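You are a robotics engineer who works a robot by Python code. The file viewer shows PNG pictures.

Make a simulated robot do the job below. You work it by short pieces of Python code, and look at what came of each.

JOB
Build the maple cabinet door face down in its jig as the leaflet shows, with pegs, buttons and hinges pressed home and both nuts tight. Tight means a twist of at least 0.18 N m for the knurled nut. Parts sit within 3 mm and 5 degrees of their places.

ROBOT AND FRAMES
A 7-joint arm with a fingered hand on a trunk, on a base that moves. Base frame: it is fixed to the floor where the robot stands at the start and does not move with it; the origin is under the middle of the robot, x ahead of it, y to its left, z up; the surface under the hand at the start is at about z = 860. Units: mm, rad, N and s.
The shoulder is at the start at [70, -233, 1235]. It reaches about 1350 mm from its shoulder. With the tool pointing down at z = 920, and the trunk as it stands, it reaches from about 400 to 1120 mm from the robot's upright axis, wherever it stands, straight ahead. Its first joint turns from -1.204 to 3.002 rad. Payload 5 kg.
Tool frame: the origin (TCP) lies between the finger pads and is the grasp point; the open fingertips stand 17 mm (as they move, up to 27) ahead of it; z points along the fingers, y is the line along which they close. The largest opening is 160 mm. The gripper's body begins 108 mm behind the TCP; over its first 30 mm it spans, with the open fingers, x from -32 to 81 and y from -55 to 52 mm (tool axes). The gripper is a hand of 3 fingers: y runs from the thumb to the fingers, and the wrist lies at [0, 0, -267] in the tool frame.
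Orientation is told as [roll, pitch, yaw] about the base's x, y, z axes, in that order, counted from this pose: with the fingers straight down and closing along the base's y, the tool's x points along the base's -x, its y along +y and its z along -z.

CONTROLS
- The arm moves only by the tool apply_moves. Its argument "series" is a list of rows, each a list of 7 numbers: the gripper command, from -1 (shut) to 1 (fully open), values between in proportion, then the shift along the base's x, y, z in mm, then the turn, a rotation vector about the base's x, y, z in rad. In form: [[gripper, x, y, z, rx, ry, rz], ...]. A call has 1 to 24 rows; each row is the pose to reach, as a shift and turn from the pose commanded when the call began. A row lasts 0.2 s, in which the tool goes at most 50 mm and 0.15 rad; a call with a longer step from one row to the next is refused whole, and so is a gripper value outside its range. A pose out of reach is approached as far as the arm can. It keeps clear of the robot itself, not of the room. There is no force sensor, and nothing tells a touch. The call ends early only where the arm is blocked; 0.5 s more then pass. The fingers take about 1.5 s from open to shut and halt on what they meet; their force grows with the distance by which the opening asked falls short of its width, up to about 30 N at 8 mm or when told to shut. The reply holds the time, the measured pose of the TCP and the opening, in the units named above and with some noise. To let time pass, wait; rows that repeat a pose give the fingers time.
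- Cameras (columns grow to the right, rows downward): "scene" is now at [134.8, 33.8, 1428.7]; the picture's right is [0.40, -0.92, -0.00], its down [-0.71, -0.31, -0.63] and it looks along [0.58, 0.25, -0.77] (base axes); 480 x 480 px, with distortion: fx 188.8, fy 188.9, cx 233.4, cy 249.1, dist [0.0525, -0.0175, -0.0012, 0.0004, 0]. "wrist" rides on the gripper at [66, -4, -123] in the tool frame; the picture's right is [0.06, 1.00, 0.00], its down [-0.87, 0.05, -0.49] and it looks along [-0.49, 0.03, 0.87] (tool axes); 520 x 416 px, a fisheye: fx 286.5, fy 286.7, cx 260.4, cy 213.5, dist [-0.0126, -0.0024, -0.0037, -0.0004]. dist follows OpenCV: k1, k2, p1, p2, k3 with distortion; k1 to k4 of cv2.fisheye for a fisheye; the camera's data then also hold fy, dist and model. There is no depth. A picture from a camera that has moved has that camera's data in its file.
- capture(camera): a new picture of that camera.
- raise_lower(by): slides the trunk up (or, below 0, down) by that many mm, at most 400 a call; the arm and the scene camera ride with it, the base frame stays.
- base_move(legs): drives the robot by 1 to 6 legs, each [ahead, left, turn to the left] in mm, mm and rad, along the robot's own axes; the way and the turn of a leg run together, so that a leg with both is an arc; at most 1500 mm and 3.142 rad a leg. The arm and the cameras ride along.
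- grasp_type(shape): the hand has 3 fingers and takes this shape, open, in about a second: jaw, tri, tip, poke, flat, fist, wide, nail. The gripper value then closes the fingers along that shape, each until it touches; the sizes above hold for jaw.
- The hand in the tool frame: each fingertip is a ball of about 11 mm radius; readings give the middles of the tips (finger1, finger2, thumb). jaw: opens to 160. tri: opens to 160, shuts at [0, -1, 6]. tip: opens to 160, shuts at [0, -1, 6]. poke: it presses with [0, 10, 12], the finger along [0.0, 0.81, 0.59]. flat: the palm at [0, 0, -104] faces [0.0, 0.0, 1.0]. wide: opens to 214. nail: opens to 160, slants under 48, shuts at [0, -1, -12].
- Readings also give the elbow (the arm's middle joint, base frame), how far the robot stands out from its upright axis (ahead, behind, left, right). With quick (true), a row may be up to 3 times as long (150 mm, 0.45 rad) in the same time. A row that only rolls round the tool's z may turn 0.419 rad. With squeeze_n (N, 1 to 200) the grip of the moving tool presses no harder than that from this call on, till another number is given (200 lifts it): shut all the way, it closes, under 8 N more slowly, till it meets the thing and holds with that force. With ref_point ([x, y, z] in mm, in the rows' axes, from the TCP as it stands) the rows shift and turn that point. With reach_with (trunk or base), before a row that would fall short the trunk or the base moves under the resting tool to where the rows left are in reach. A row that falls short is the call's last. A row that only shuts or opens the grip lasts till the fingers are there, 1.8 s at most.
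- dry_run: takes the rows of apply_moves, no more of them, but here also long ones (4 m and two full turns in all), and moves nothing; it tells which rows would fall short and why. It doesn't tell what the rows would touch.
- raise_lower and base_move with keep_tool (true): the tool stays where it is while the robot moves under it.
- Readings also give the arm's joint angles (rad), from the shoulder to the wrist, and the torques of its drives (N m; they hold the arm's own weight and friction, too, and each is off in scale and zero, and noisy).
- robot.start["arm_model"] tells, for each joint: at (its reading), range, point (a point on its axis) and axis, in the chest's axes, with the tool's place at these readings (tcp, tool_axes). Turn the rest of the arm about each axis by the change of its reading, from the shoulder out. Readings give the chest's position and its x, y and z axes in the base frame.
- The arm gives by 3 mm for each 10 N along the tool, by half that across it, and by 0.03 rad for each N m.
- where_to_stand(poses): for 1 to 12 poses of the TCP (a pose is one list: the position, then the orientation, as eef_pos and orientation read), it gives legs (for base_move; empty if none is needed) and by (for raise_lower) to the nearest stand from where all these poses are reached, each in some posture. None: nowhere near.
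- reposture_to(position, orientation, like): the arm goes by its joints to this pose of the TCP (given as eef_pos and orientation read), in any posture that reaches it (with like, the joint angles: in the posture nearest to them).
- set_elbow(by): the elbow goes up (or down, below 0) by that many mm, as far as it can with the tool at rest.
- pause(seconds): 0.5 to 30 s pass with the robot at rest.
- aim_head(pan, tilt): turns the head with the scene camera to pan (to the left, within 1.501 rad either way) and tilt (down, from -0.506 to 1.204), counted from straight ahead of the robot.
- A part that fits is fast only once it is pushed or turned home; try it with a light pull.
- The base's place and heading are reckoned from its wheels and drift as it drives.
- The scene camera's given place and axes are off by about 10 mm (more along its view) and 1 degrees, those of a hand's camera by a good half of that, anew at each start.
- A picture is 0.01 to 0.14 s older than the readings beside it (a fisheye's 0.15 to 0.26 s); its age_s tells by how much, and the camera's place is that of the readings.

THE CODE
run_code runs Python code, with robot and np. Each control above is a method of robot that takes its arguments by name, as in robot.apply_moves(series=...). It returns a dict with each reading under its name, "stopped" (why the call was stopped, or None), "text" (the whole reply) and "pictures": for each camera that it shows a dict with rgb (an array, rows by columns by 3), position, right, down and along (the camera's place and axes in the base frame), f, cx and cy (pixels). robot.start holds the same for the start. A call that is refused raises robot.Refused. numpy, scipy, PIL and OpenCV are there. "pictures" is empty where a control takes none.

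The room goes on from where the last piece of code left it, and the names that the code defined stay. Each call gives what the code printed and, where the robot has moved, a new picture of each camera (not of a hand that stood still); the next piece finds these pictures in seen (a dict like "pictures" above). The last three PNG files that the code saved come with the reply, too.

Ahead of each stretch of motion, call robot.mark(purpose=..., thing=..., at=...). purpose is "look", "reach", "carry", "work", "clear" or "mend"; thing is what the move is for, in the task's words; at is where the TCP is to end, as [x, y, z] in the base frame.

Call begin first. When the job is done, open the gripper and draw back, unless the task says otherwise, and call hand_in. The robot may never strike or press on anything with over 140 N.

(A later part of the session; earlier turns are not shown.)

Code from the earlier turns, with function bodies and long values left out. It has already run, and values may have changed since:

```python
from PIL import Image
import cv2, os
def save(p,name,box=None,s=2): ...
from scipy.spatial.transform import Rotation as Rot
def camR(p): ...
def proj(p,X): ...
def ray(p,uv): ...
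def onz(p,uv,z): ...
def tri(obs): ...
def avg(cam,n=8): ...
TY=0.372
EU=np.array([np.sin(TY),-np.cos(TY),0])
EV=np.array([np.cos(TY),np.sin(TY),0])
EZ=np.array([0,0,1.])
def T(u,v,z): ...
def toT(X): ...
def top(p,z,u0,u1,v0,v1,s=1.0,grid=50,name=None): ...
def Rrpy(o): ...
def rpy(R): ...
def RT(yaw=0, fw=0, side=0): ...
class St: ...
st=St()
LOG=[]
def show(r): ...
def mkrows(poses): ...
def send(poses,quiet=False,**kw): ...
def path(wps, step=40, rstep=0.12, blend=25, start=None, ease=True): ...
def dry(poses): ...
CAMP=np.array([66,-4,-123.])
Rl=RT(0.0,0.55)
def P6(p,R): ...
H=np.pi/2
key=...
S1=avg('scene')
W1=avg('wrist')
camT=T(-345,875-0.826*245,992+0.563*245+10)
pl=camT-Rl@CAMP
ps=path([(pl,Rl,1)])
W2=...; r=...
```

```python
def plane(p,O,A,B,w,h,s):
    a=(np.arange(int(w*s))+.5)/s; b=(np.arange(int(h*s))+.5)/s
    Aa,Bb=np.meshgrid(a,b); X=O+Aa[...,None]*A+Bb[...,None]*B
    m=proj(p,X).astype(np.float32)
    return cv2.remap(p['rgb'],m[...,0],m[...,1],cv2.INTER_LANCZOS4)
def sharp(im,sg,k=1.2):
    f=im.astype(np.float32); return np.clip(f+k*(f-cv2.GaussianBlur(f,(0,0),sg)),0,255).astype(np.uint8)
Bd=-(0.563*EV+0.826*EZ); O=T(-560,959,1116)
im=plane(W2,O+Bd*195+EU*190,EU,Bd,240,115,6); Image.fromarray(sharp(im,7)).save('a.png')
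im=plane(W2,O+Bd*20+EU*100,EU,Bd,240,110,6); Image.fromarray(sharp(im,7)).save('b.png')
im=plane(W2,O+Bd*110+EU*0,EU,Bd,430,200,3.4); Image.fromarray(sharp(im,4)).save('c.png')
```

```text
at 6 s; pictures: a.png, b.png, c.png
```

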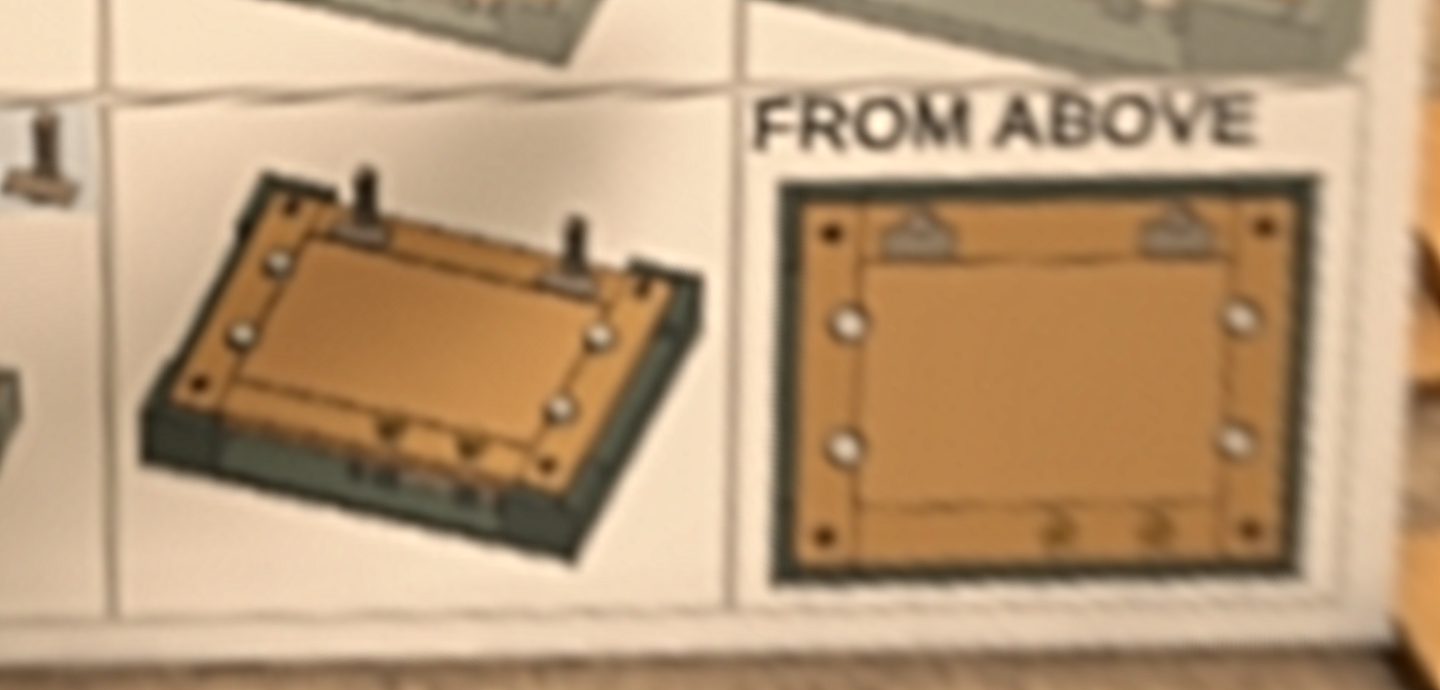

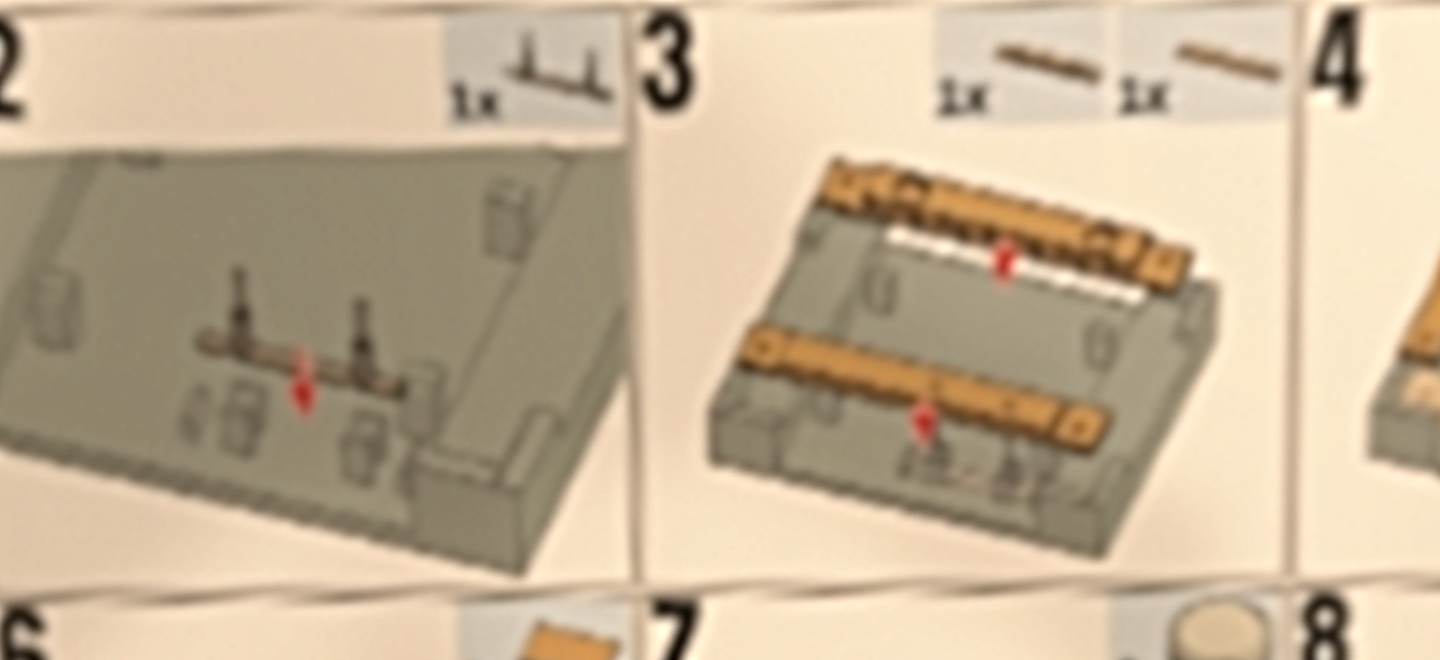

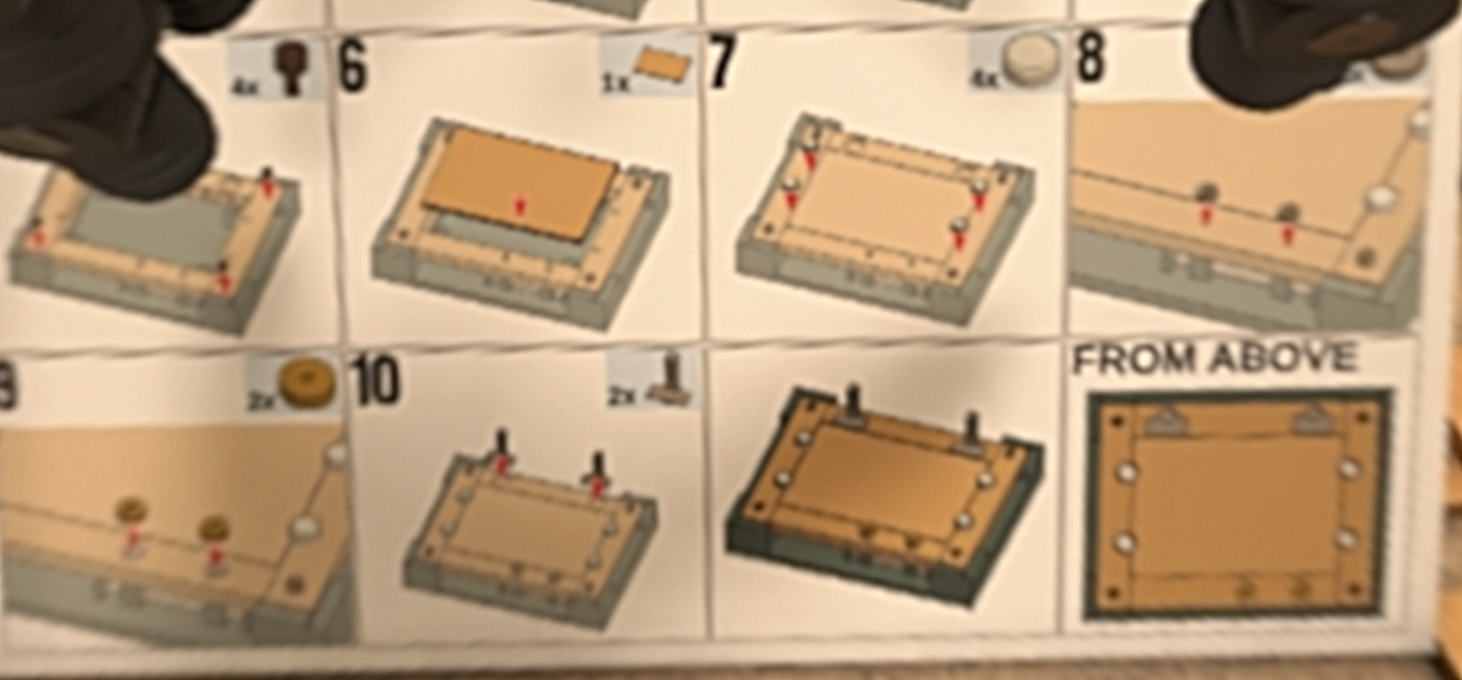

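```python
VIEWS={}
def snap(name,n=8):
    p=avg('wrist',n); p['read']={k:v for k,v in st.last.items() if k!='pictures'}; p['cmd']=(st.p.copy(),st.R.copy()); VIEWS[name]=p; return p
W2['read']={k:v for k,v in st.last.items() if k!='pictures'}; W2['cmd']=(st.p.copy(),st.R.copy()); VIEWS['leaf']=W2; VIEWS['w1']=W1
def L(x): return [float(a) for a in x]
a=(T(0,540,1090),RT(0.3),1); b=(T(345,590,1040),RT(H),1)
ps=path([(T(-300,720,1090),RT(0.05,0.42),1),a]); ps2=path([b],start=a)
r=dry(ps+ps2)
if 'would fall short' not in r:
    robot.mark(purpose='reach',thing='handle',at=L(T(345,590,885)))
    send(ps); snap('jig0')
    send(ps2); snap('tray0')
    save(VIEWS['jig0']['rgb'][::-1,::-1],'a.png',None,2.5)
    save(np.rot90(VIEWS['tray0']['rgb'],-1),'b.png',None,2.5)
```

```text
every row is in reach
fingertips at the last pose, as now bent (base frame): [[594.0, -154.0, 1035.0], [583.0, -126.0, 1035.0], [758.0, -73.0, 1036.0]]
t 9.2 T [  -1.56  537.43 1091.9 ] cmd [  -0.  540. 1090.] rpy [ 0.01 -0.01  0.31] w 159.7 elbow [ 401.  420. 1579.] q [2.33, 0.492, -1.986, 2.208, -1.145, 0.506, 1.398] stop None
STOPPED clock: 11.2
eef_pos: [594.9, 29.6, 1063.3]
orientation: [0.013, -0.005, 1.392]
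width: 159.7
shape: jaw
fingertips: [[14.6, 90.2, 5.8], [-15.3, 89.9, 6.0], [1.0, -91.3, 4.8]]
joint angles: [2.416, 0.789, -2.224, 2.218, -1.22, 0.45, 0.314]
joint torques: [35.78, -7.25, 15.27, -6.12, -0.1, 0.11, 0.22]
elbow: [510.0, -385.5, 1530.3]
joints allow a turn about the tool's z of: [2.618, -3.316]
trunk travel left (down, up): [-625.0, 315.0]
robot x, y, heading: [-56.8, 40.0, 0.385]
stands out: [696.0, 280.0, 280.0, 711.0]
chest position: [-51.5, 40.4, 1234.1]
chest axes: [[0.9262, 0.3769, -0.0041], [-0.3769, 0.9262, 0.0022], [0.0046, -0.0005, 1.0]]
head pan, tilt: [-0.12, 0.85]
stopped in row 9: the arm was blocked; the commanded pose is now the measured one
t 11.2 T [ 188.66  564.97 1063.3 ] cmd [ 345.  590. 1040.] rpy [ 0.01 -0.01  1.02] w 159.7 elbow [ 545.  335. 1530.] q [2.416, 0.789, -2.224, 2.218, -1.22, 0.45, 0.314] stop stopped in row 9: the arm was blocked; the commanded pose is now the measured one
at 11 s; pictures: scene, wrist, a.png, b.png
```

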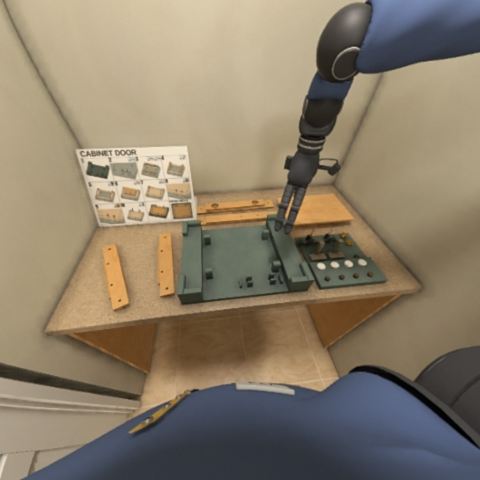

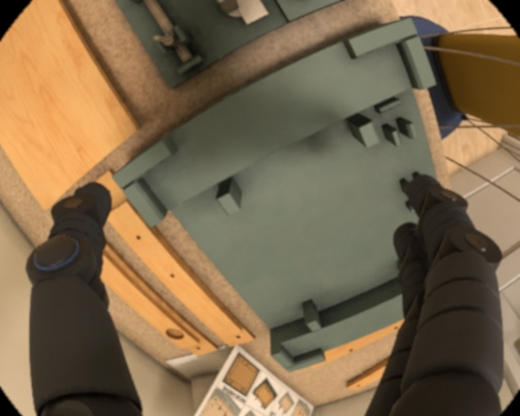

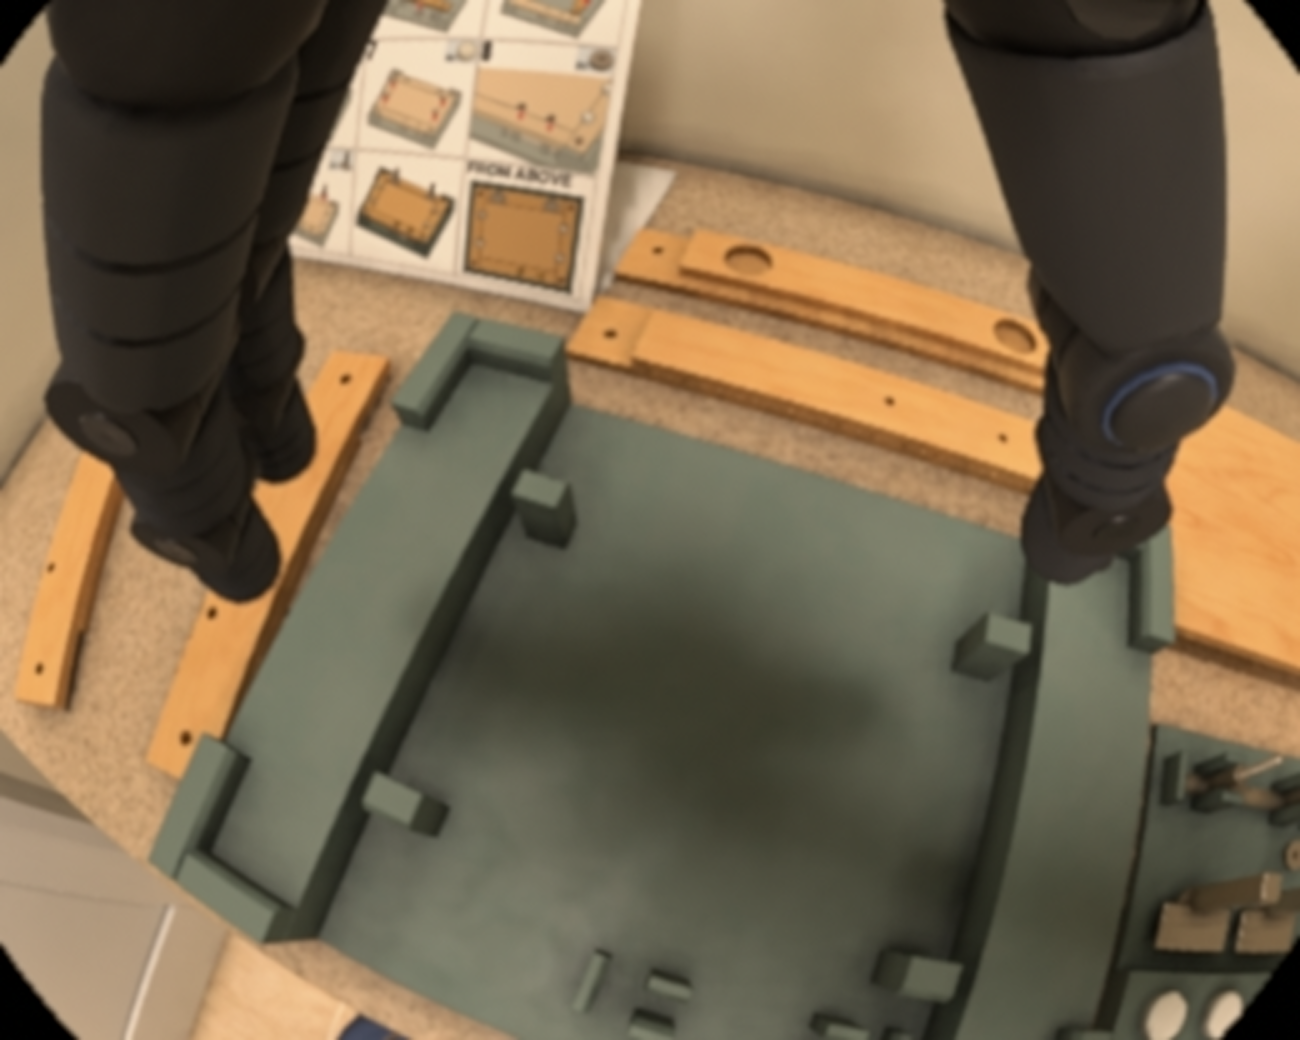

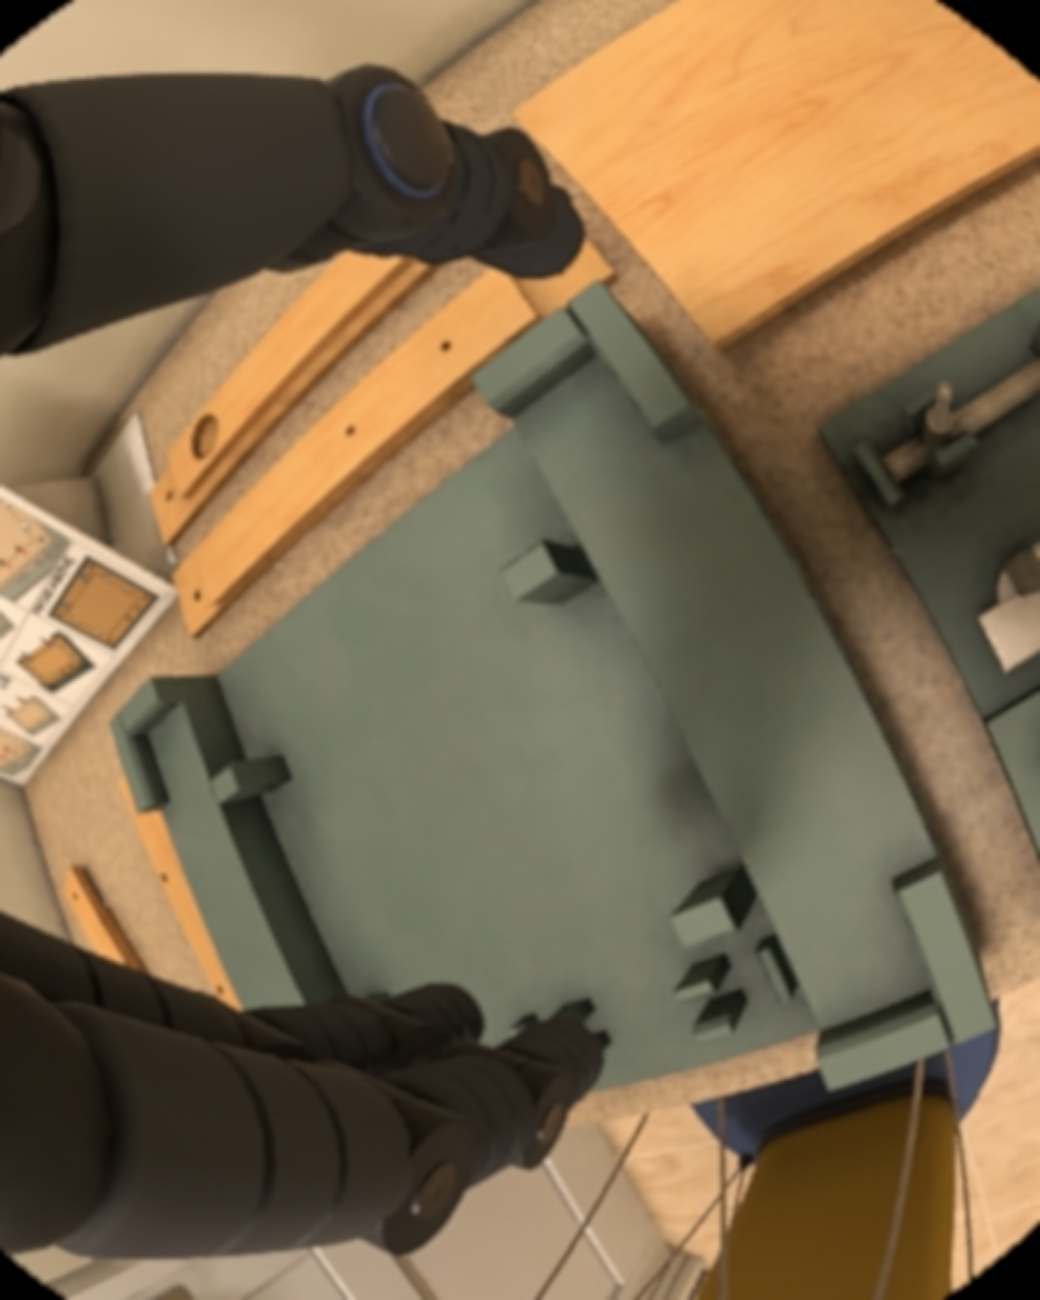

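```python
r=st.last; st.p=np.array(r['eef_pos']); st.R=Rrpy(r['orientation'])
AM=robot.start['arm_model']; Q0=np.array(AM['at']); PT=np.array(AM['point']); AX=np.array(AM['axis']); AX/=np.linalg.norm(AX,axis=1)[:,None]; RG=np.array(AM['range'])
def rod(a,t):
    K=np.array([[0,-a[2],a[1]],[a[2],0,-a[0]],[-a[1],a[0],0]]); return np.eye(3)+np.sin(t)*K+(1-np.cos(t))*K@K
def chest(r): return np.array(r['chest position'],float),np.array(r['chest axes'],float).T
def fk(q,ch):
    R=ch[1].copy(); t=ch[0].copy(); pts=[];axs=[]
    for i in range(7):
        pts.append(R@PT[i]+t); axs.append(R@AX[i])
        Ri=rod(AX[i],q[i]-Q0[i]); t=t+R@(PT[i]-Ri@PT[i]); R=R@Ri
    p=R@np.array(AM['tcp'])+t; Rt=R@np.array(AM['tool_axes']).T
    return p,Rt,np.array(pts),np.array(axs)
def jac(q,ch):
    p,Rt,pts,axs=fk(q,ch); return p,Rt,pts,np.vstack([np.cross(axs,p-pts).T,axs.T*300])
for _,_,_,r in LOG:
    p,Rt,pts,axs=fk(r['joint angles'],chest(r))
    print(p-r['eef_pos'],Rot.from_matrix(Rt@Rrpy(r['orientation']).T).as_rotvec()*1000,toT(pts[3]),toT(r['elbow']),'sh',toT(pts[1]),'w',toT(pts[4]),toT(pts[5]))
def ikstep(q,pt,Rt_,ch,it=30,W=np.ones(7)):
    q=np.array(q,float)
    for i in range(it):
        p,R,pts,J=jac(q,ch); e=np.r_[pt-p,Rot.from_matrix(Rt_@R.T).as_rotvec()*300]
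        if np.linalg.norm(e)<.05: break
        w=W.copy()
        for k in range(3):
            Jw=J*w; dq=w*(Jw.T@np.linalg.solve(Jw@Jw.T+25*np.eye(6),e))
            bad=((q+dq>RG[:,1])&(dq>0)&(q>=RG[:,1]-1e-6))|((q+dq<RG[:,0])&(dq<0)&(q<=RG[:,0]+1e-6))
            if not bad.any(): break
            w[bad]=0
        dq*=min(1,.3/np.abs(dq).max()); q=np.clip(q+dq,RG[:,0],RG[:,1])
    return q,np.linalg.norm(e)
# does plain least-motion IK predict what the robot did?
for A,B in zip(LOG[:-1],LOG[1:]):
    ra,rb=A[3],B[3]; q=np.array(ra['joint angles']); ch=chest(rb)
    pa,Ra,_,_=fk(q,ch); pb,Rb,_,_=fk(rb['joint angles'],ch)
    for p,R,g in path([(pb,Rb,1)],start=(pa,Ra,1),step=15): q,e=ikstep(q,p,R,ch)
    print(q,np.array(rb['joint angles']),toT(fk(q,ch)[2][3]))
def swivel(q,ch,sgn,n=80):
    p0,R0_,_,_=fk(q,ch); out=[]; prev=None
    for i in range(n):
        p,R,pts,J=jac(q,ch); nv=np.linalg.svd(J)[2][-1]
        if prev is None: nv*=np.sign(nv[2])*sgn
        elif nv@prev<0: nv=-nv
        prev=nv; q2=q+nv*.1
        if (q2>RG[:,1]).any() or (q2<RG[:,0]).any(): break
        q,e=ikstep(q2,p0,R0_,ch); out.append((q.copy(),toT(fk(q,ch)[2][3])))
    return out
ch=chest(st.last); q=np.array(st.last['joint angles'])
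for s in (1,-1):
    for qq,e in swivel(q,ch,s)[::2]: print(s,qq,e.round())
Sx=avg('scene'); save(Sx,'a.png',None,2)
```

```text
[-3.95  0.11  5.27] [ 2.12 -5.07  1.71] [  33.06  490.23 1536.18] [  32.88  489.53 1534.9 ] sh [ 172.18   35.24 1235.33] w [-348.83  590.46 1376.81] [-349.94  646.73 1301.22]
[-2.57 -2.41  3.97] [-0.11 -3.19 -1.74] [ 407.63  419.54 1576.34] [ 401.11  420.03 1579.4 ] sh [ 177.26   34.82 1236.04] w [   8.25  486.57 1444.75] [   1.6   532.41 1362.67]
[-2.4  -2.56  3.55] [ 1.14 -6.52 -1.61] [ 549.11  334.31 1530.26] [ 544.51  335.   1530.3 ] sh [ 175.47   34.98 1234.22] w [ 183.93  522.65 1418.66] [ 192.73  562.35 1333.65]
[ 2.34  0.49 -2.    2.21 -1.13  0.51  1.4 ] [ 2.33  0.49 -1.99  2.21 -1.15  0.51  1.4 ] [ 405.43  416.2  1581.54]
[ 2.41  0.79 -2.22  2.22 -1.22  0.45  0.31] [ 2.42  0.79 -2.22  2.22 -1.22  0.45  0.31] [ 549.76  334.83 1528.91]
1 [ 2.37  0.81 -2.16  2.22 -1.27  0.44  0.31] [ 557.  341. 1512.]
1 [ 2.27  0.85 -2.02  2.21 -1.37  0.42  0.3 ] [ 570.  355. 1477.]
-1 [ 2.46  0.76 -2.29  2.22 -1.17  0.46  0.32] [ 540.  327. 1548.]
-1 [ 2.54  0.71 -2.42  2.23 -1.05  0.48  0.34] [ 517.  314. 1584.]
-1 [ 2.61  0.64 -2.54  2.23 -0.93  0.5   0.35] [ 489.  300. 1619.]
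at 11 s; pictures: a.png
```

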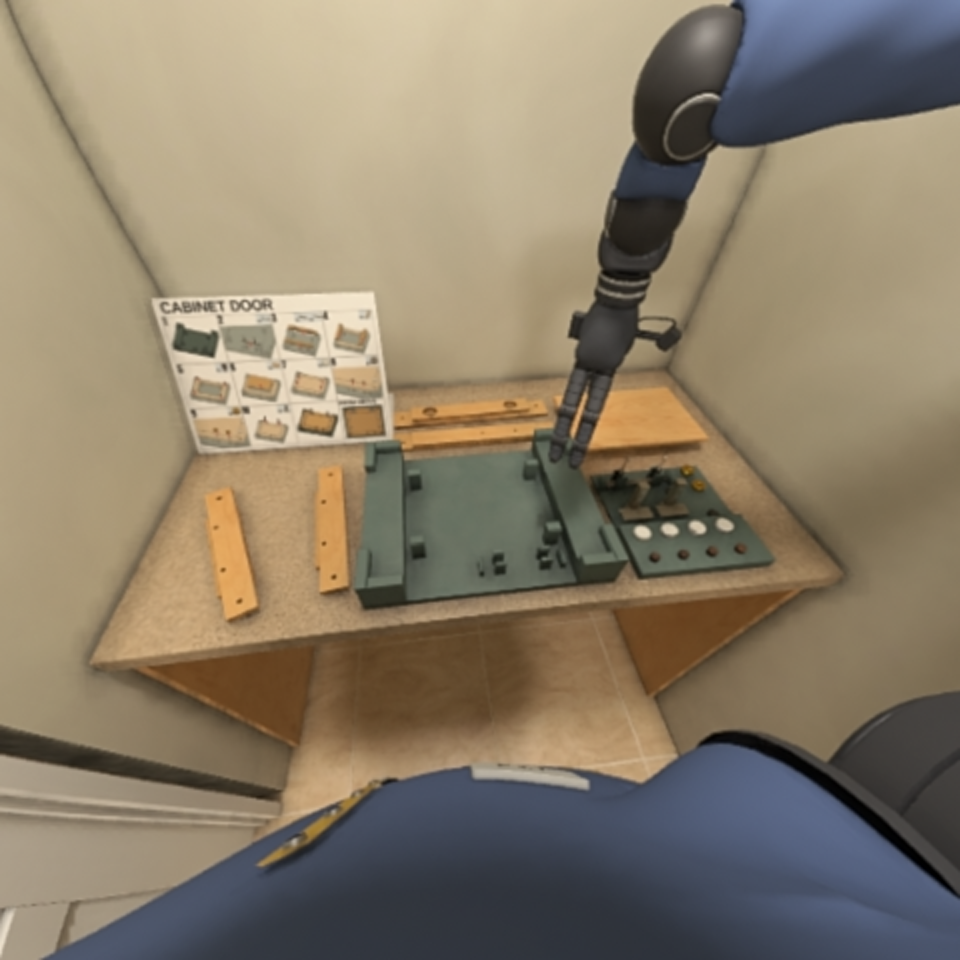

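```python
import time
def stand(u,v,h,dz):
    Rb=Rot.from_euler('z',TY+h).as_matrix(); return (T(u,v,1235+dz)+Rb@np.array([5.,0,0]),Rb)
ch0=chest(st.last); qnow=np.array(st.last['joint angles'])
def follow(q,ch,p,R,step=60):
    pa,Ra,_,_=fk(q,ch); es=[];em=0
    for pp,RR,g in path([(p,R,1)],start=(pa,Ra,1),step=step,rstep=.25,ease=False):
        q,e=ikstep(q,pp,RR,ch); es.append(toT(fk(q,ch)[2][3])); em=max(em,e)
    return q,np.array(es),em
tg={'peg4':(450,400,905),'peg4hi':(450,400,1000),'nut':(460,590,880),'peg1':(300,400,905),'handle':(345,590,1000),'panel':(400,690,900),'jigNR':(210,410,930),'jigNL':(-120,410,930),'railL':(-410,525,875),'stF':(55,860,875)}
t0=time.time()
for (u,v,h,dz) in [(-58,-38,0,0),(-58,-38,0,200),(-200,-38,0,0),(-200,-38,0,200),(-240,-38,0,0),(-200,-38,-.4,0),(-200,-38,.4,0),(-240,-38,-.4,0),(-200,-38,0,-150)]:
    ch=stand(u,v,h,dz); print('stand',u,v,h,dz)
    s=''
    for k,x in tg.items():
        q,es,em=follow(qnow,ch,T(*x),RT(1.0))
        sw=swivel(q,ch,-1,25); m=min([e[0] for _,e in sw]+[es[-1][0]])
        s+=f' {k}:{es[-1][0]:.0f}/{m:.0f}'+('!' if em>1 else '')+f'(q2 {q[1]:.1f})'
    print(s)
print(time.time()-t0)
```

```text
stand -58 -38 0 0
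 peg4:727/727!(q2 1.4) peg4hi:705/705!(q2 1.3) nut:672/672(q2 1.1) peg1:658/658!(q2 1.1) handle:625/607(q2 1.0) panel:601/592(q2 0.9) jigNR:542/542!(q2 0.7) jigNL:230/-30(q2 0.2) railL:-21/-66(q2 -0.3) stF:308/252(q2 0.3)
stand -58 -38 0 200
 peg4:727/727(q2 1.4) peg4hi:734/734(q2 1.5) nut:651/651(q2 1.0) peg1:647/647(q2 1.0) handle:619/610(q2 1.0) panel:583/573(q2 0.9) jigNR:565/537(q2 0.8) jigNL:184/-4(q2 0.1) railL:-51/-61(q2 -0.4) stF:284/240(q2 0.2)
stand -200 -38 0 0
 peg4:591/591!(q2 1.5) peg4hi:580/580!(q2 1.4) nut:562/562(q2 1.3) peg1:584/584!(q2 1.4) handle:534/534(q2 1.1) panel:500/500(q2 1.0) jigNR:559/555(q2 1.3) jigNL:242/76(q2 0.4) railL:-35/-196(q2 -0.1) stF:258/226(q2 0.5)
stand -200 -38 0 200
 peg4:593/593(q2 1.7) peg4hi:595/594!(q2 1.7) nut:546/546(q2 1.2) peg1:583/583(q2 1.4) handle:534/534(q2 1.1) panel:485/485(q2 1.0) jigNR:543/543(q2 1.2) jigNL:200/98(q2 0.4) railL:-67/-200(q2 -0.1) stF:235/203(q2 0.4)
stand -240 -38 0 0
 peg4:552/552!(q2 1.5) peg4hi:544/544!(q2 1.4) nut:527/527(q2 1.3) peg1:546/546!(q2 1.4) handle:503/503(q2 1.2) panel:467/467(q2 1.0) jigNR:536/536(q2 1.4) jigNL:102/102!(q2 0.2) railL:-38/-231(q2 0.0) stF:240/208(q2 0.5)
stand -200 -38 -0.4 0
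 peg4:563/556(q2 1.0) peg4hi:551/542(q2 1.0) nut:499/479(q2 0.6) peg1:536/501(q2 0.8) handle:463/412(q2 0.6) panel:434/403(q2 0.5) jigNR:497/421(q2 0.7) jigNL:244/-80(q2 0.1) railL:-3/-3(q2 -0.4) stF:180/141(q2 -0.1)
stand -200 -38 0.4 0
 peg4:525/525!(q2 2.3) peg4hi:484/484!(q2 1.5) nut:533/533!(q2 2.0) peg1:479/479!(q2 1.5) handle:518/518!(q2 2.0) panel:484/484!(q2 1.5) jigNR:439/439!(q2 1.3) jigNL:177/177!(q2 0.7) railL:-55/-162(q2 0.4) stF:310/310(q2 1.0)
stand -240 -38 -0.4 0
 peg4:527/520(q2 1.0) peg4hi:514/506(q2 1.0) nut:464/455(q2 0.7) peg1:506/486(q2 0.9) handle:432/397(q2 0.6) panel:400/382(q2 0.5) jigNR:474/419(q2 0.7) jigNL:242/-59(q2 0.2) railL:-38/-50(q2 -0.4) stF:161/122(q2 -0.0)
stand -200 -38 0 -150
 peg4:572/572!(q2 1.3) peg4hi:507/507!(q2 1.0) nut:551/551!(q2 1.2) peg1:547/547!(q2 1.2) handle:502/502!(q2 1.0) panel:487/487(q2 1.0) jigNR:542/536(q2 1.2) jigNL:287/111(q2 0.5) railL:-6/-201(q2 -0.0) stF:252/211(q2 0.4)
3.3900134563446045
at 11 s; pictures: none, as the robot has not moved
```

```python
rng=np.random.default_rng(0)
def sols(p,R,ch,n=120):
    out=[]
    for i in range(n):
        q=rng.uniform(RG[:,0],RG[:,1]); q,e=ikstep(q,p,R,ch,it=60)
        if e<.5: out.append((q,toT(fk(q,ch)[2][3])))
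    return out
t0=time.time()
for (u,v,h,dz) in [(-58,-38,0,0),(-58,-38,0,300),(-200,-38,0,300),(-58,-38,-.5,0),(-58,-38,-.5,300)]:
    ch=stand(u,v,h,dz); print('stand',u,v,h,dz)
    for k in ('peg4','handle','jigNL'):
        S=sols(T(*tg[k]),RT(1.0),ch,70); S.sort(key=lambda s:s[1][0])
        last=None
        for q,e in S:
            if last is None or np.linalg.norm(e-last)>130:
                print('  ',k,q,e.round()); last=e
print(time.time()-t0)
```

```text
stand -58 -38 0 0
code11:30: RuntimeWarning: divide by zero encountered in scalar divide
  dq*=min(1,.3/np.abs(dq).max()); q=np.clip(q+dq,RG[:,0],RG[:,1])
   peg4 [ 1.7  -0.26  1.62  2.38  1.47  0.08  0.02] [  65.  579. 1307.]
   peg4 [ 2.02 -0.19  1.95  2.39  1.05  0.11  0.  ] [ 101.  539. 1470.]
   peg4 [ 2.6   0.29  2.55  2.4   0.09  0.15 -0.06] [ 353.  332. 1678.]
   peg4 [-0.37  2.57 -0.41  2.4  -0.34  0.14 -0.1 ] [ 493.  229. 1656.]
   peg4 [-0.18  2.1  -0.16  2.39 -0.95  0.12 -0.14] [ 662.  116. 1505.]
   peg4 [-0.12  1.85 -0.02  2.39 -1.28  0.09 -0.16] [ 715.   87. 1385.]
   handle [ 2.27 -0.4   2.21  2.12  0.97  0.39  0.51] [ -14.  450. 1562.]
   handle [ 2.47 -0.22  2.5   2.13  0.6   0.45  0.43] [  75.  400. 1650.]
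   handle [-0.47  2.57  0.14  2.13 -0.65  0.44  0.11] [ 476.  280. 1642.]
   handle [-0.57  2.33  0.42  2.12 -1.    0.38  0.04] [ 572.  274. 1553.]
   handle [-0.87  2.11  0.93  2.09 -1.38  0.28 -0.03] [ 642.  285. 1422.]
   jigNL [ 2.65 -0.29 -2.52  2.36 -0.07  0.22  1.23] [  -4.  307. 1693.]
   jigNL [ 2.45 -0.06 -2.31  2.36 -0.47  0.21  1.18] [ 115.  407. 1651.]
   jigNL [ 2.08  0.17 -1.94  2.35 -1.02  0.18  1.13] [ 235.  525. 1501.]
   jigNL [ 1.78  0.24 -1.64  2.34 -1.41  0.14  1.11] [ 270.  575. 1351.]
stand -58 -38 0 300
   peg4 [ 1.18 -0.29  1.82  2.08  1.45 -0.5   0.33] [  50.  536. 1319.]
   peg4 [ 1.74  0.12  2.52  2.13  0.62 -0.28  0.13] [ 263.  584. 1604.]
   peg4 [-1.15  2.49 -0.21  2.14 -0.06 -0.23 -0.09] [ 521.  450. 1684.]
   peg4 [-1.12  2.12  0.1   2.13 -0.5  -0.27 -0.23] [ 652.  314. 1632.]
   peg4 [-0.08  1.18 -0.27  2.08 -1.47 -0.51 -0.48] [ 691.   52. 1311.]
   peg4 [ 1.78  1.31 -2.56  2.12 -0.84 -0.33 -0.34] [ 711.  202. 1540.]
   peg4 [ 0.19  1.34 -0.68  2.1  -1.26 -0.44 -0.44] [ 716.   90. 1391.]
   peg4 [ 1.65  1.34 -2.4   2.12 -0.9  -0.34 -0.36] [ 716.  185. 1522.]
   peg4 [ 0.33  1.37 -0.86  2.1  -1.21 -0.42 -0.43] [ 719.  102. 1411.]
   handle [ 1.7  -0.4   2.17  1.97  1.02 -0.09  0.63] [ -15.  560. 1586.]
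   handle [ 1.92 -0.19  2.53  2.    0.64  0.01  0.51] [  91.  563. 1702.]
   handle [-1.04  2.57  0.16  2.01 -0.42  0.05  0.12] [ 476.  459. 1745.]
   handle [-1.15  2.32  0.49  1.99 -0.76 -0.02 -0.  ] [ 575.  405. 1668.]
   handle [ 1.65  1.04 -2.1   1.97 -1.13 -0.13 -0.11] [ 642.  346. 1544.]
   handle [ 1.12  1.08 -1.38  1.94 -1.45 -0.26 -0.18] [ 653.  303. 1415.]
   jigNL [ 1.84 -0.21 -2.55  2.13 -0.53 -0.21  1.07] [  39.  565. 1655.]
   jigNL [ 1.66  0.01 -2.31  2.12 -0.87 -0.28  0.97] [ 155.  594. 1560.]
   jigNL [ 1.39  0.2  -1.99  2.09 -1.26 -0.38  0.88] [ 250.  578. 1420.]
stand -200 -38 0 300
   peg4 [ 1.17 -0.03  1.8   1.87  1.47 -0.44  0.27] [  54.  548. 1313.]
   peg4 [ 1.54  0.15  2.2   1.92  0.98 -0.22  0.13] [ 146.  582. 1502.]
   peg4 [ 1.8   0.39  2.47  1.95  0.57 -0.1  -0.03] [ 266.  537. 1624.]
   peg4 [-1.15  2.49 -0.46  1.96  0.18 -0.05 -0.2 ] [ 387.  444. 1685.]
   peg4 [-1.02  2.26 -0.3   1.96 -0.14 -0.05 -0.34] [ 474.  346. 1688.]
   peg4 [-0.36  1.15  0.14  1.87 -1.46 -0.44 -0.83] [ 549.  -11. 1315.]
   peg4 [-0.91  1.98 -0.12  1.95 -0.49 -0.09 -0.49] [ 550.  227. 1642.]
   peg4 [-0.37  1.17  0.13  1.88 -1.44 -0.43 -0.82] [ 552.   -9. 1323.]
   peg4 [-0.93  1.71  0.16  1.93 -0.81 -0.17 -0.62] [ 588.  123. 1558.]
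   handle [ 1.37 -0.26  1.7   1.8   1.44 -0.23  0.61] [ -75.  572. 1421.]
   handle [1.92 0.05 2.46 1.87 0.62 0.11 0.33] [  87.  567. 1701.]
   handle [-0.99  2.57 -0.13  1.89 -0.19  0.17 -0.02] [ 343.  443. 1764.]
   handle [-0.99  2.31  0.14  1.88 -0.55  0.12 -0.18] [ 444.  372. 1715.]
   handle [-1.15  2.06  0.55  1.85 -0.9   0.02 -0.32] [ 519.  302. 1623.]
   handle [ 0.9   1.22 -1.09  1.79 -1.47 -0.24 -0.49] [ 548.  220. 1410.]
   jigNL [ 1.77  0.15 -2.57  2.25 -0.64 -0.36  0.81] [  99.  585. 1616.]
   jigNL [ 1.56  0.38 -2.26  2.24 -1.   -0.41  0.74] [ 215.  564. 1509.]
   jigNL [ 1.29  0.52 -1.91  2.23 -1.33 -0.48  0.69] [ 282.  514. 1388.]
stand -58 -38 -0.5 0
   peg4 [ 2.3   0.57 -2.56  2.18 -0.82  0.23 -0.11] [ 612.  109. 1537.]
   peg4 [-1.15  2.35  1.07  2.16 -1.25  0.14 -0.18] [ 696.   74. 1392.]
   handle [ 2.38  0.15 -2.55  1.86 -0.6   0.57  0.09] [ 432.  238. 1619.]
   handle [ 2.11  0.38 -2.1   1.82 -1.15  0.42 -0.1 ] [ 558.  237. 1497.]
   jigNL [ 2.53 -0.39 -2.07  2.14 -0.38  0.35  1.01] [ 110.  296. 1642.]
   jigNL [ 2.24 -0.28 -1.89  2.13 -0.8   0.3   0.92] [ 217.  371. 1559.]
   jigNL [ 1.83 -0.21 -1.62  2.1  -1.35  0.17  0.82] [ 298.  444. 1376.]
stand -58 -38 -0.5 300
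   peg4 [ 1.76  0.51 -2.56  1.94 -0.67 -0.12 -0.22] [ 644.  223. 1601.]
   peg4 [ 0.99  0.79 -1.38  1.87 -1.46 -0.44 -0.49] [ 679.   45. 1314.]
   handle [ 1.91  0.13 -2.57  1.74 -0.6   0.21  0.03] [ 484.  358. 1695.]
   handle [ 1.64  0.37 -2.07  1.69 -1.09  0.01 -0.2 ] [ 588.  299. 1555.]
   handle [ 1.33  0.44 -1.59  1.63 -1.47 -0.22 -0.32] [ 605.  258. 1411.]
   jigNL [ 1.66 -0.4  -2.22  1.91 -0.9  -0.13  0.74] [ 205.  474. 1558.]
   jigNL [ 1.33 -0.22 -1.95  1.87 -1.33 -0.32  0.6 ] [ 291.  445. 1395.]
23.222090005874634
at 11 s; pictures: none, as the robot has not moved
```

```python
np.seterr(divide='ignore')
def elbow_range(ch,x,yaw=1.0):
    q,es,em=follow(np.array([2.2,0.2,-2.1,2.0,-0.9,0.4,0.3]),ch,T(*x),RT(yaw),step=200)
    if em>1:
        q,e=ikstep(q,T(*x),RT(yaw),ch,it=100)
        if e>1: return None
    al=[(q,es[-1])]+swivel(q,ch,-1,20)+swivel(q,ch,1,20)
    return al
t0=time.time()
for u in (-200,):
  for v in (-40,-140):
    for h in (-.4,-.6,-.8):
      for dz in (-100,0,150):
        ch=stand(u,v,h,dz); s=f'{u} {v} {h} {dz}:'
        for k in ('peg4','peg4hi','peg1','nut','jigNR'):
            al=elbow_range(ch,tg[k]); s+=f' {k} '+('X' if al is None else f'{min(e[0] for q,e in al):.0f}')
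        for k in ('jigNL','railL','stF'):
            al=elbow_range(ch,tg[k]); s+=f' {k} q2max '+('X' if al is None else f'{max(q[1] for q,e in al):.2f}')
        print(s)
print(time.time()-t0)
```

```text
-200 -40 -0.4 -100: peg4 532 peg4hi 506 peg1 472 nut 461 jigNR 396 jigNL q2max 0.19 railL q2max -0.37 stF q2max -0.03
-200 -40 -0.4 0: peg4 552 peg4hi 533 peg1 499 nut 476 jigNR 424 jigNL q2max 0.16 railL q2max -0.38 stF q2max -0.02
-200 -40 -0.4 150: peg4 566 peg4hi 559 peg1 518 nut 483 jigNR 461 jigNL q2max 0.14 railL q2max -0.38 stF q2max -0.04
-200 -40 -0.6 -100: peg4 471 peg4hi 443 peg1 390 nut 410 jigNR 308 jigNL q2max 0.01 railL q2max X stF q2max -0.37
-200 -40 -0.6 0: peg4 505 peg4hi 472 peg1 427 nut 427 jigNR 344 jigNL q2max -0.02 railL q2max X stF q2max -0.35
-200 -40 -0.6 150: peg4 524 peg4hi 513 peg1 474 nut 447 jigNR 396 jigNL q2max -0.04 railL q2max X stF q2max -0.40
-200 -40 -0.8 -100: peg4 400 peg4hi 369 peg1 308 nut 358 jigNR 198 jigNL q2max -0.15 railL q2max X stF q2max X
-200 -40 -0.8 0: peg4 440 peg4hi 401 peg1 350 nut 376 jigNR 261 jigNL q2max -0.19 railL q2max X stF q2max X
-200 -40 -0.8 150: peg4 477 peg4hi 451 peg1 409 nut 397 jigNR 324 jigNL q2max -0.21 railL q2max X stF q2max X
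-200 -140 -0.4 -100: peg4 492 peg4hi 469 peg1 432 nut 409 jigNR 357 jigNL q2max 0.16 railL q2max X stF q2max X
-200 -140 -0.4 0: peg4 511 peg4hi 493 peg1 460 nut 424 jigNR 385 jigNL q2max 0.14 railL q2max X stF q2max X
-200 -140 -0.4 150: peg4 525 peg4hi 518 peg1 478 nut 428 jigNR 405 jigNL q2max 0.13 railL q2max X stF q2max X
-200 -140 -0.6 -100: peg4 439 peg4hi 412 peg1 357 nut 359 jigNR 278 jigNL q2max -0.04 railL q2max X stF q2max X
-200 -140 -0.6 0: peg4 459 peg4hi 440 peg1 391 nut 375 jigNR 311 jigNL q2max -0.06 railL q2max X stF q2max X
-200 -140 -0.6 150: peg4 486 peg4hi 467 peg1 419 nut 387 jigNR 358 jigNL q2max -0.07 railL q2max X stF q2max X
-200 -140 -0.8 -100: peg4 372 peg4hi 344 peg1 283 nut 311 jigNR 183 jigNL q2max -0.23 railL q2max X stF q2max X
-200 -140 -0.8 0: peg4 408 peg4hi 373 peg1 320 nut 327 jigNR 237 jigNL q2max -0.25 railL q2max X stF q2max X
-200 -140 -0.8 150: peg4 439 peg4hi 417 peg1 371 nut 335 jigNR 291 jigNL q2max -0.26 railL q2max X stF q2max X
5.018867492675781
at 11 s; pictures: none, as the robot has not moved
```

```python
for uv in [(297,745),(290,770),(280,812),(255,835),(652,695),(680,755),(315,647),(613,611)]:
    print(uv,toT(onz(Sx,np.array(uv)/2,0)))
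for uv in [(90,665),(843,577),(667,370),(195,455)]:
    print('table',uv,toT(onz(Sx,np.array(uv)/2,860)))
for uv in [(0,728),(140,762),(282,790),(0,760),(280,803)]:
    r_=ray(Sx,np.array(uv)/2)[0]; o=toT(Sx['position']); d=toT(r_); print('dark strip on u=-580',uv,o+d*(-580-o[0])/d[0])
# what q2 did the first dry runs allow?
chs=chest(robot.start); qs=np.array(robot.start['joint angles'])
for k in ('railR','stileF+','cNL','look','railL'):
    p,R=key[k]; q,es,em=follow(qs,chs,p+[0,0,120],R); q2,es,em=follow(q,chs,p,R); print(k,q,q2,em)
save(Sx,'a.png',(0,330,240,480),5)
save(VIEWS['tray0'],'b.png',(360,0,520,260),4)
```

```text
(297, 745) [-561.25  373.34    0.  ]
(290, 770) [-569.62  310.76    0.  ]
(280, 812) [-577.53  214.49    0.  ]
(255, 835) [-635.29  172.33    0.  ]
(652, 695) [613.98 392.42   0.  ]
(680, 755) [626.13 223.42   0.  ]
(315, 647) [-555.72  676.46    0.  ]
(613, 611) [592.77 694.24   0.  ]
table (90, 665) [-559.48  344.8   860.  ]
table (843, 577) [600.13 361.67 860.  ]
table (667, 370) [ 603.26 1006.59  860.  ]
table (195, 455) [-571.63  785.87  860.  ]
dark strip on u=-580 (0, 728) [-580.    258.69  911.86]
dark strip on u=-580 (140, 762) [-580.    257.3   653.27]
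dark strip on u=-580 (282, 790) [-580.    263.78    7.83]
dark strip on u=-580 (0, 760) [-580.    229.55  890.96]
dark strip on u=-580 (280, 803) [-580.    234.44    5.47]
railR [ 2.04 -0.4  -1.67  1.64 -1.25  0.41  1.58] [ 1.65 -0.4  -1.63  1.6  -1.47  0.07  1.5 ] 5.532753965821407
stileF+ [ 2.08 -0.23 -2.22  1.21 -1.    0.72 -0.45] [ 1.94 -0.25 -2.26  1.21 -0.93  0.6  -0.42] 0.003626622835289547
cNL [ 2.05 -0.16 -1.48  2.14 -1.31  0.4   2.  ] [ 1.92 -0.22 -1.66  2.15 -1.25  0.19  2.02] 0.02128034748418773
look [ 2.19 -0.4  -1.6   1.24 -1.47  0.23  1.29] [ 1.91 -0.4  -1.57  1.31 -1.47 -0.09  1.32] 124.5816593710797
railL [ 2.32 -0.4  -1.76  1.67 -1.01  0.79  1.43] [ 1.39 -0.4  -1.48  1.63 -1.47 -0.17  1.27] 114.06922217880324
at 11 s; pictures: a.png, b.png
```

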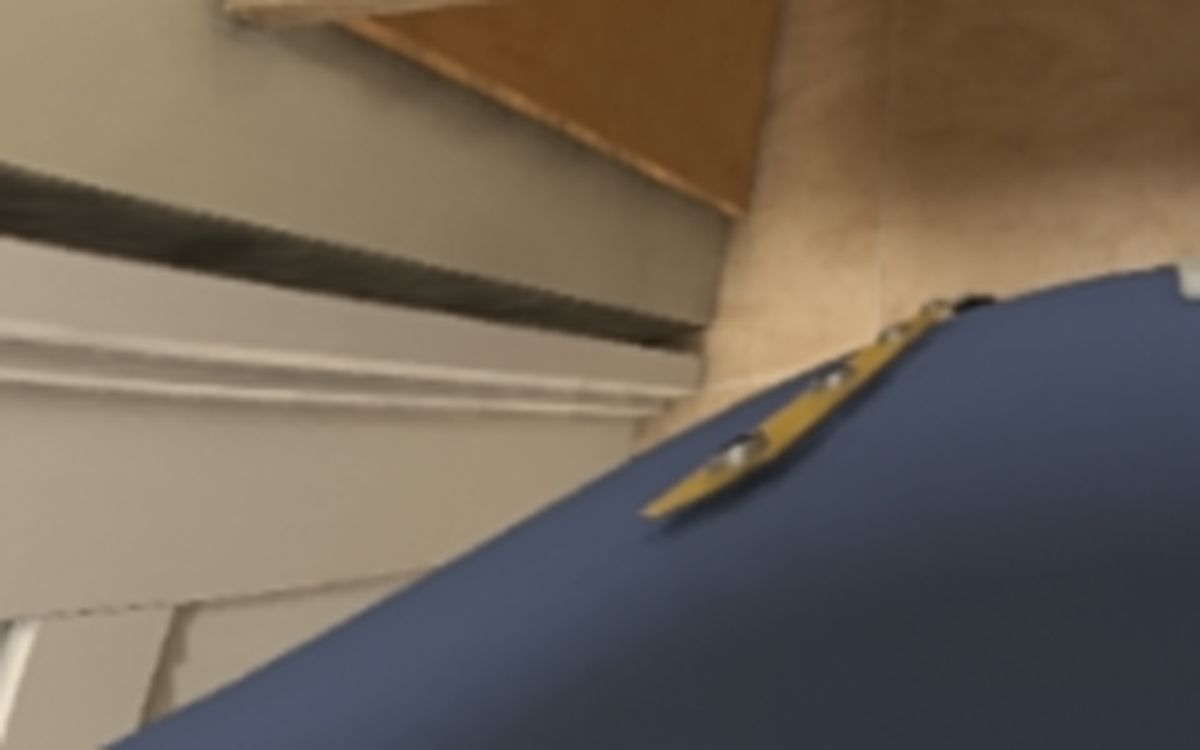

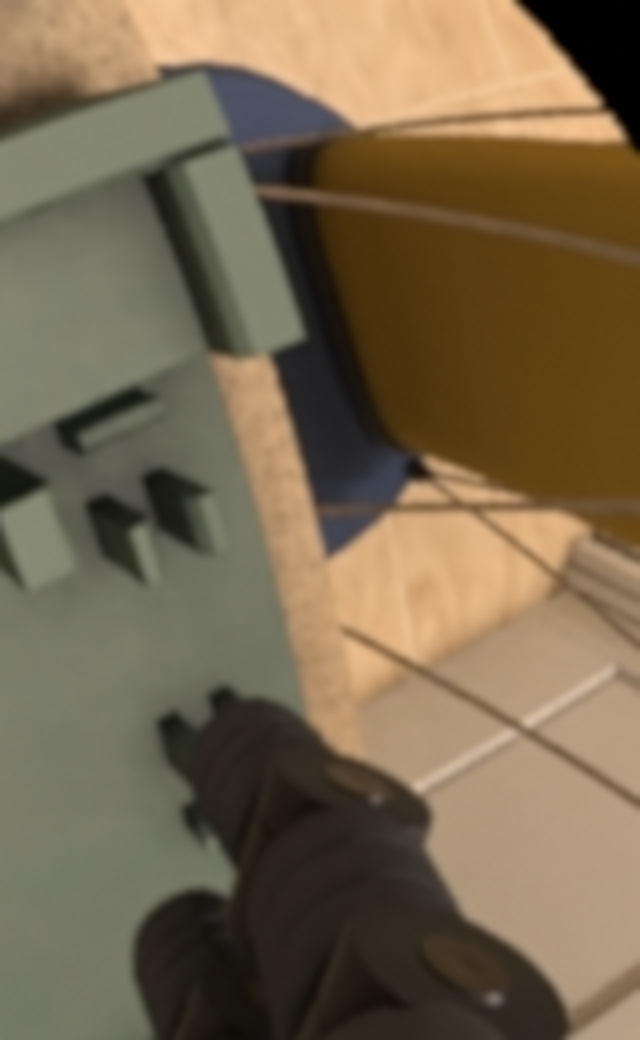

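```python
tg.update({'peg4':(445,400,900),'peg4hi':(445,400,980),'jigFL':(-110,680,930),'jigFLhi':(-110,680,1020),'railLhi':(-410,525,990),'stFhi':(55,860,1000)})
for u in (-235,):
  for v in (-30,-80):
    for h in (-.3,-.38,-.46):
      for dz in (-200,-120,-50):
        ch=stand(u,v,h,dz); s=f'{u} {v} {h} {dz}:'
        for k in ('peg4','peg4hi','peg1','jigNR'):
            al=elbow_range(ch,tg[k]); s+=f' {k} '+('X' if al is None else f'{min(e[0] for q,e in al):.0f}(n{len(al)})')
        for k in ('jigFL','jigFLhi','railL','railLhi','stF','stFhi'):
            al=elbow_range(ch,tg[k]); s+=f' {k} '+('X' if al is None else f'{max(q[1] for q,e in al):.2f}')
        print(s)
```

```text
-235 -30 -0.3 -200: peg4 514(n1) peg4hi X peg1 468(n5) jigNR 405(n8) jigFL 0.21 jigFLhi 0.18 railL -0.18 railLhi -0.16 stF 0.14 stFhi 0.03
-235 -30 -0.3 -120: peg4 531(n3) peg4hi 514(n1) peg1 495(n6) jigNR 437(n9) jigFL 0.22 jigFLhi 0.20 railL -0.20 railLhi -0.18 stF 0.17 stFhi 0.10
-235 -30 -0.3 -50: peg4 542(n5) peg4hi 529(n2) peg1 506(n9) jigNR 445(n11) jigFL 0.23 jigFLhi 0.22 railL -0.22 railLhi -0.19 stF 0.19 stFhi 0.15
-235 -30 -0.38 -200: peg4 489(n3) peg4hi 463(n2) peg1 446(n7) jigNR 366(n10) jigFL 0.12 jigFLhi 0.09 railL -0.26 railLhi -0.22 stF 0.02 stFhi -0.10
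-235 -30 -0.38 -120: peg4 509(n5) peg4hi 489(n3) peg1 464(n9) jigNR 400(n11) jigFL 0.13 jigFLhi 0.11 railL -0.28 railLhi -0.25 stF 0.05 stFhi -0.02
-235 -30 -0.38 -50: peg4 523(n8) peg4hi 507(n5) peg1 488(n9) jigNR 426(n11) jigFL 0.13 jigFLhi 0.13 railL -0.29 railLhi -0.27 stF 0.07 stFhi 0.03
-235 -30 -0.46 -200: peg4 462(n6) peg4hi 435(n4) peg1 412(n9) jigNR 344(n11) jigFL 0.03 jigFLhi 0.00 railL -0.33 railLhi -0.29 stF -0.11 stFhi -0.23
-235 -30 -0.46 -120: peg4 485(n7) peg4hi 462(n6) peg1 431(n10) jigNR 361(n12) jigFL 0.04 jigFLhi 0.02 railL -0.35 railLhi -0.31 stF -0.07 stFhi -0.14
-235 -30 -0.46 -50: peg4 502(n9) peg4hi 483(n7) peg1 459(n11) jigNR 391(n12) jigFL 0.04 jigFLhi 0.03 railL -0.37 railLhi -0.34 stF -0.05 stFhi -0.09
-235 -80 -0.3 -200: peg4 496(n3) peg4hi 472(n1) peg1 448(n6) jigNR 385(n9) jigFL 0.15 jigFLhi 0.11 railL -0.20 railLhi -0.19 stF 0.00 stFhi -0.14
-235 -80 -0.3 -120: peg4 515(n5) peg4hi 496(n3) peg1 477(n7) jigNR 416(n9) jigFL 0.17 jigFLhi 0.14 railL -0.21 railLhi -0.20 stF 0.05 stFhi -0.04
-235 -80 -0.3 -50: peg4 526(n7) peg4hi 513(n4) peg1 486(n9) jigNR 424(n11) jigFL 0.18 jigFLhi 0.16 railL -0.22 railLhi -0.21 stF 0.07 stFhi 0.02
-235 -80 -0.38 -200: peg4 471(n5) peg4hi 445(n3) peg1 428(n7) jigNR 346(n11) jigFL 0.05 jigFLhi 0.01 railL -0.28 railLhi -0.26 stF -0.14 stFhi X
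-235 -80 -0.38 -120: peg4 492(n7) peg4hi 471(n5) peg1 446(n9) jigNR 380(n11) jigFL 0.07 jigFLhi 0.05 railL -0.29 railLhi -0.27 stF -0.09 stFhi -0.19
-235 -80 -0.38 -50: peg4 506(n9) peg4hi 489(n6) peg1 470(n10) jigNR 406(n11) jigFL 0.08 jigFLhi 0.07 railL -0.30 railLhi -0.29 stF -0.07 stFhi -0.13
-235 -80 -0.46 -200: peg4 444(n7) peg4hi 417(n5) peg1 394(n9) jigNR 306(n12) jigFL -0.04 jigFLhi -0.08 railL -0.35 railLhi -0.33 stF -0.28 stFhi X
-235 -80 -0.46 -120: peg4 468(n8) peg4hi 444(n7) peg1 413(n11) jigNR 343(n12) jigFL -0.03 jigFLhi -0.05 railL -0.37 railLhi -0.35 stF -0.25 stFhi -0.31
-235 -80 -0.46 -50: peg4 484(n10) peg4hi 465(n8) peg1 441(n11) jigNR 372(n12) jigFL -0.02 jigFLhi -0.03 railL -0.38 railLhi -0.36 stF -0.22 stFhi -0.27
at 11 s; pictures: none, as the robot has not moved
```

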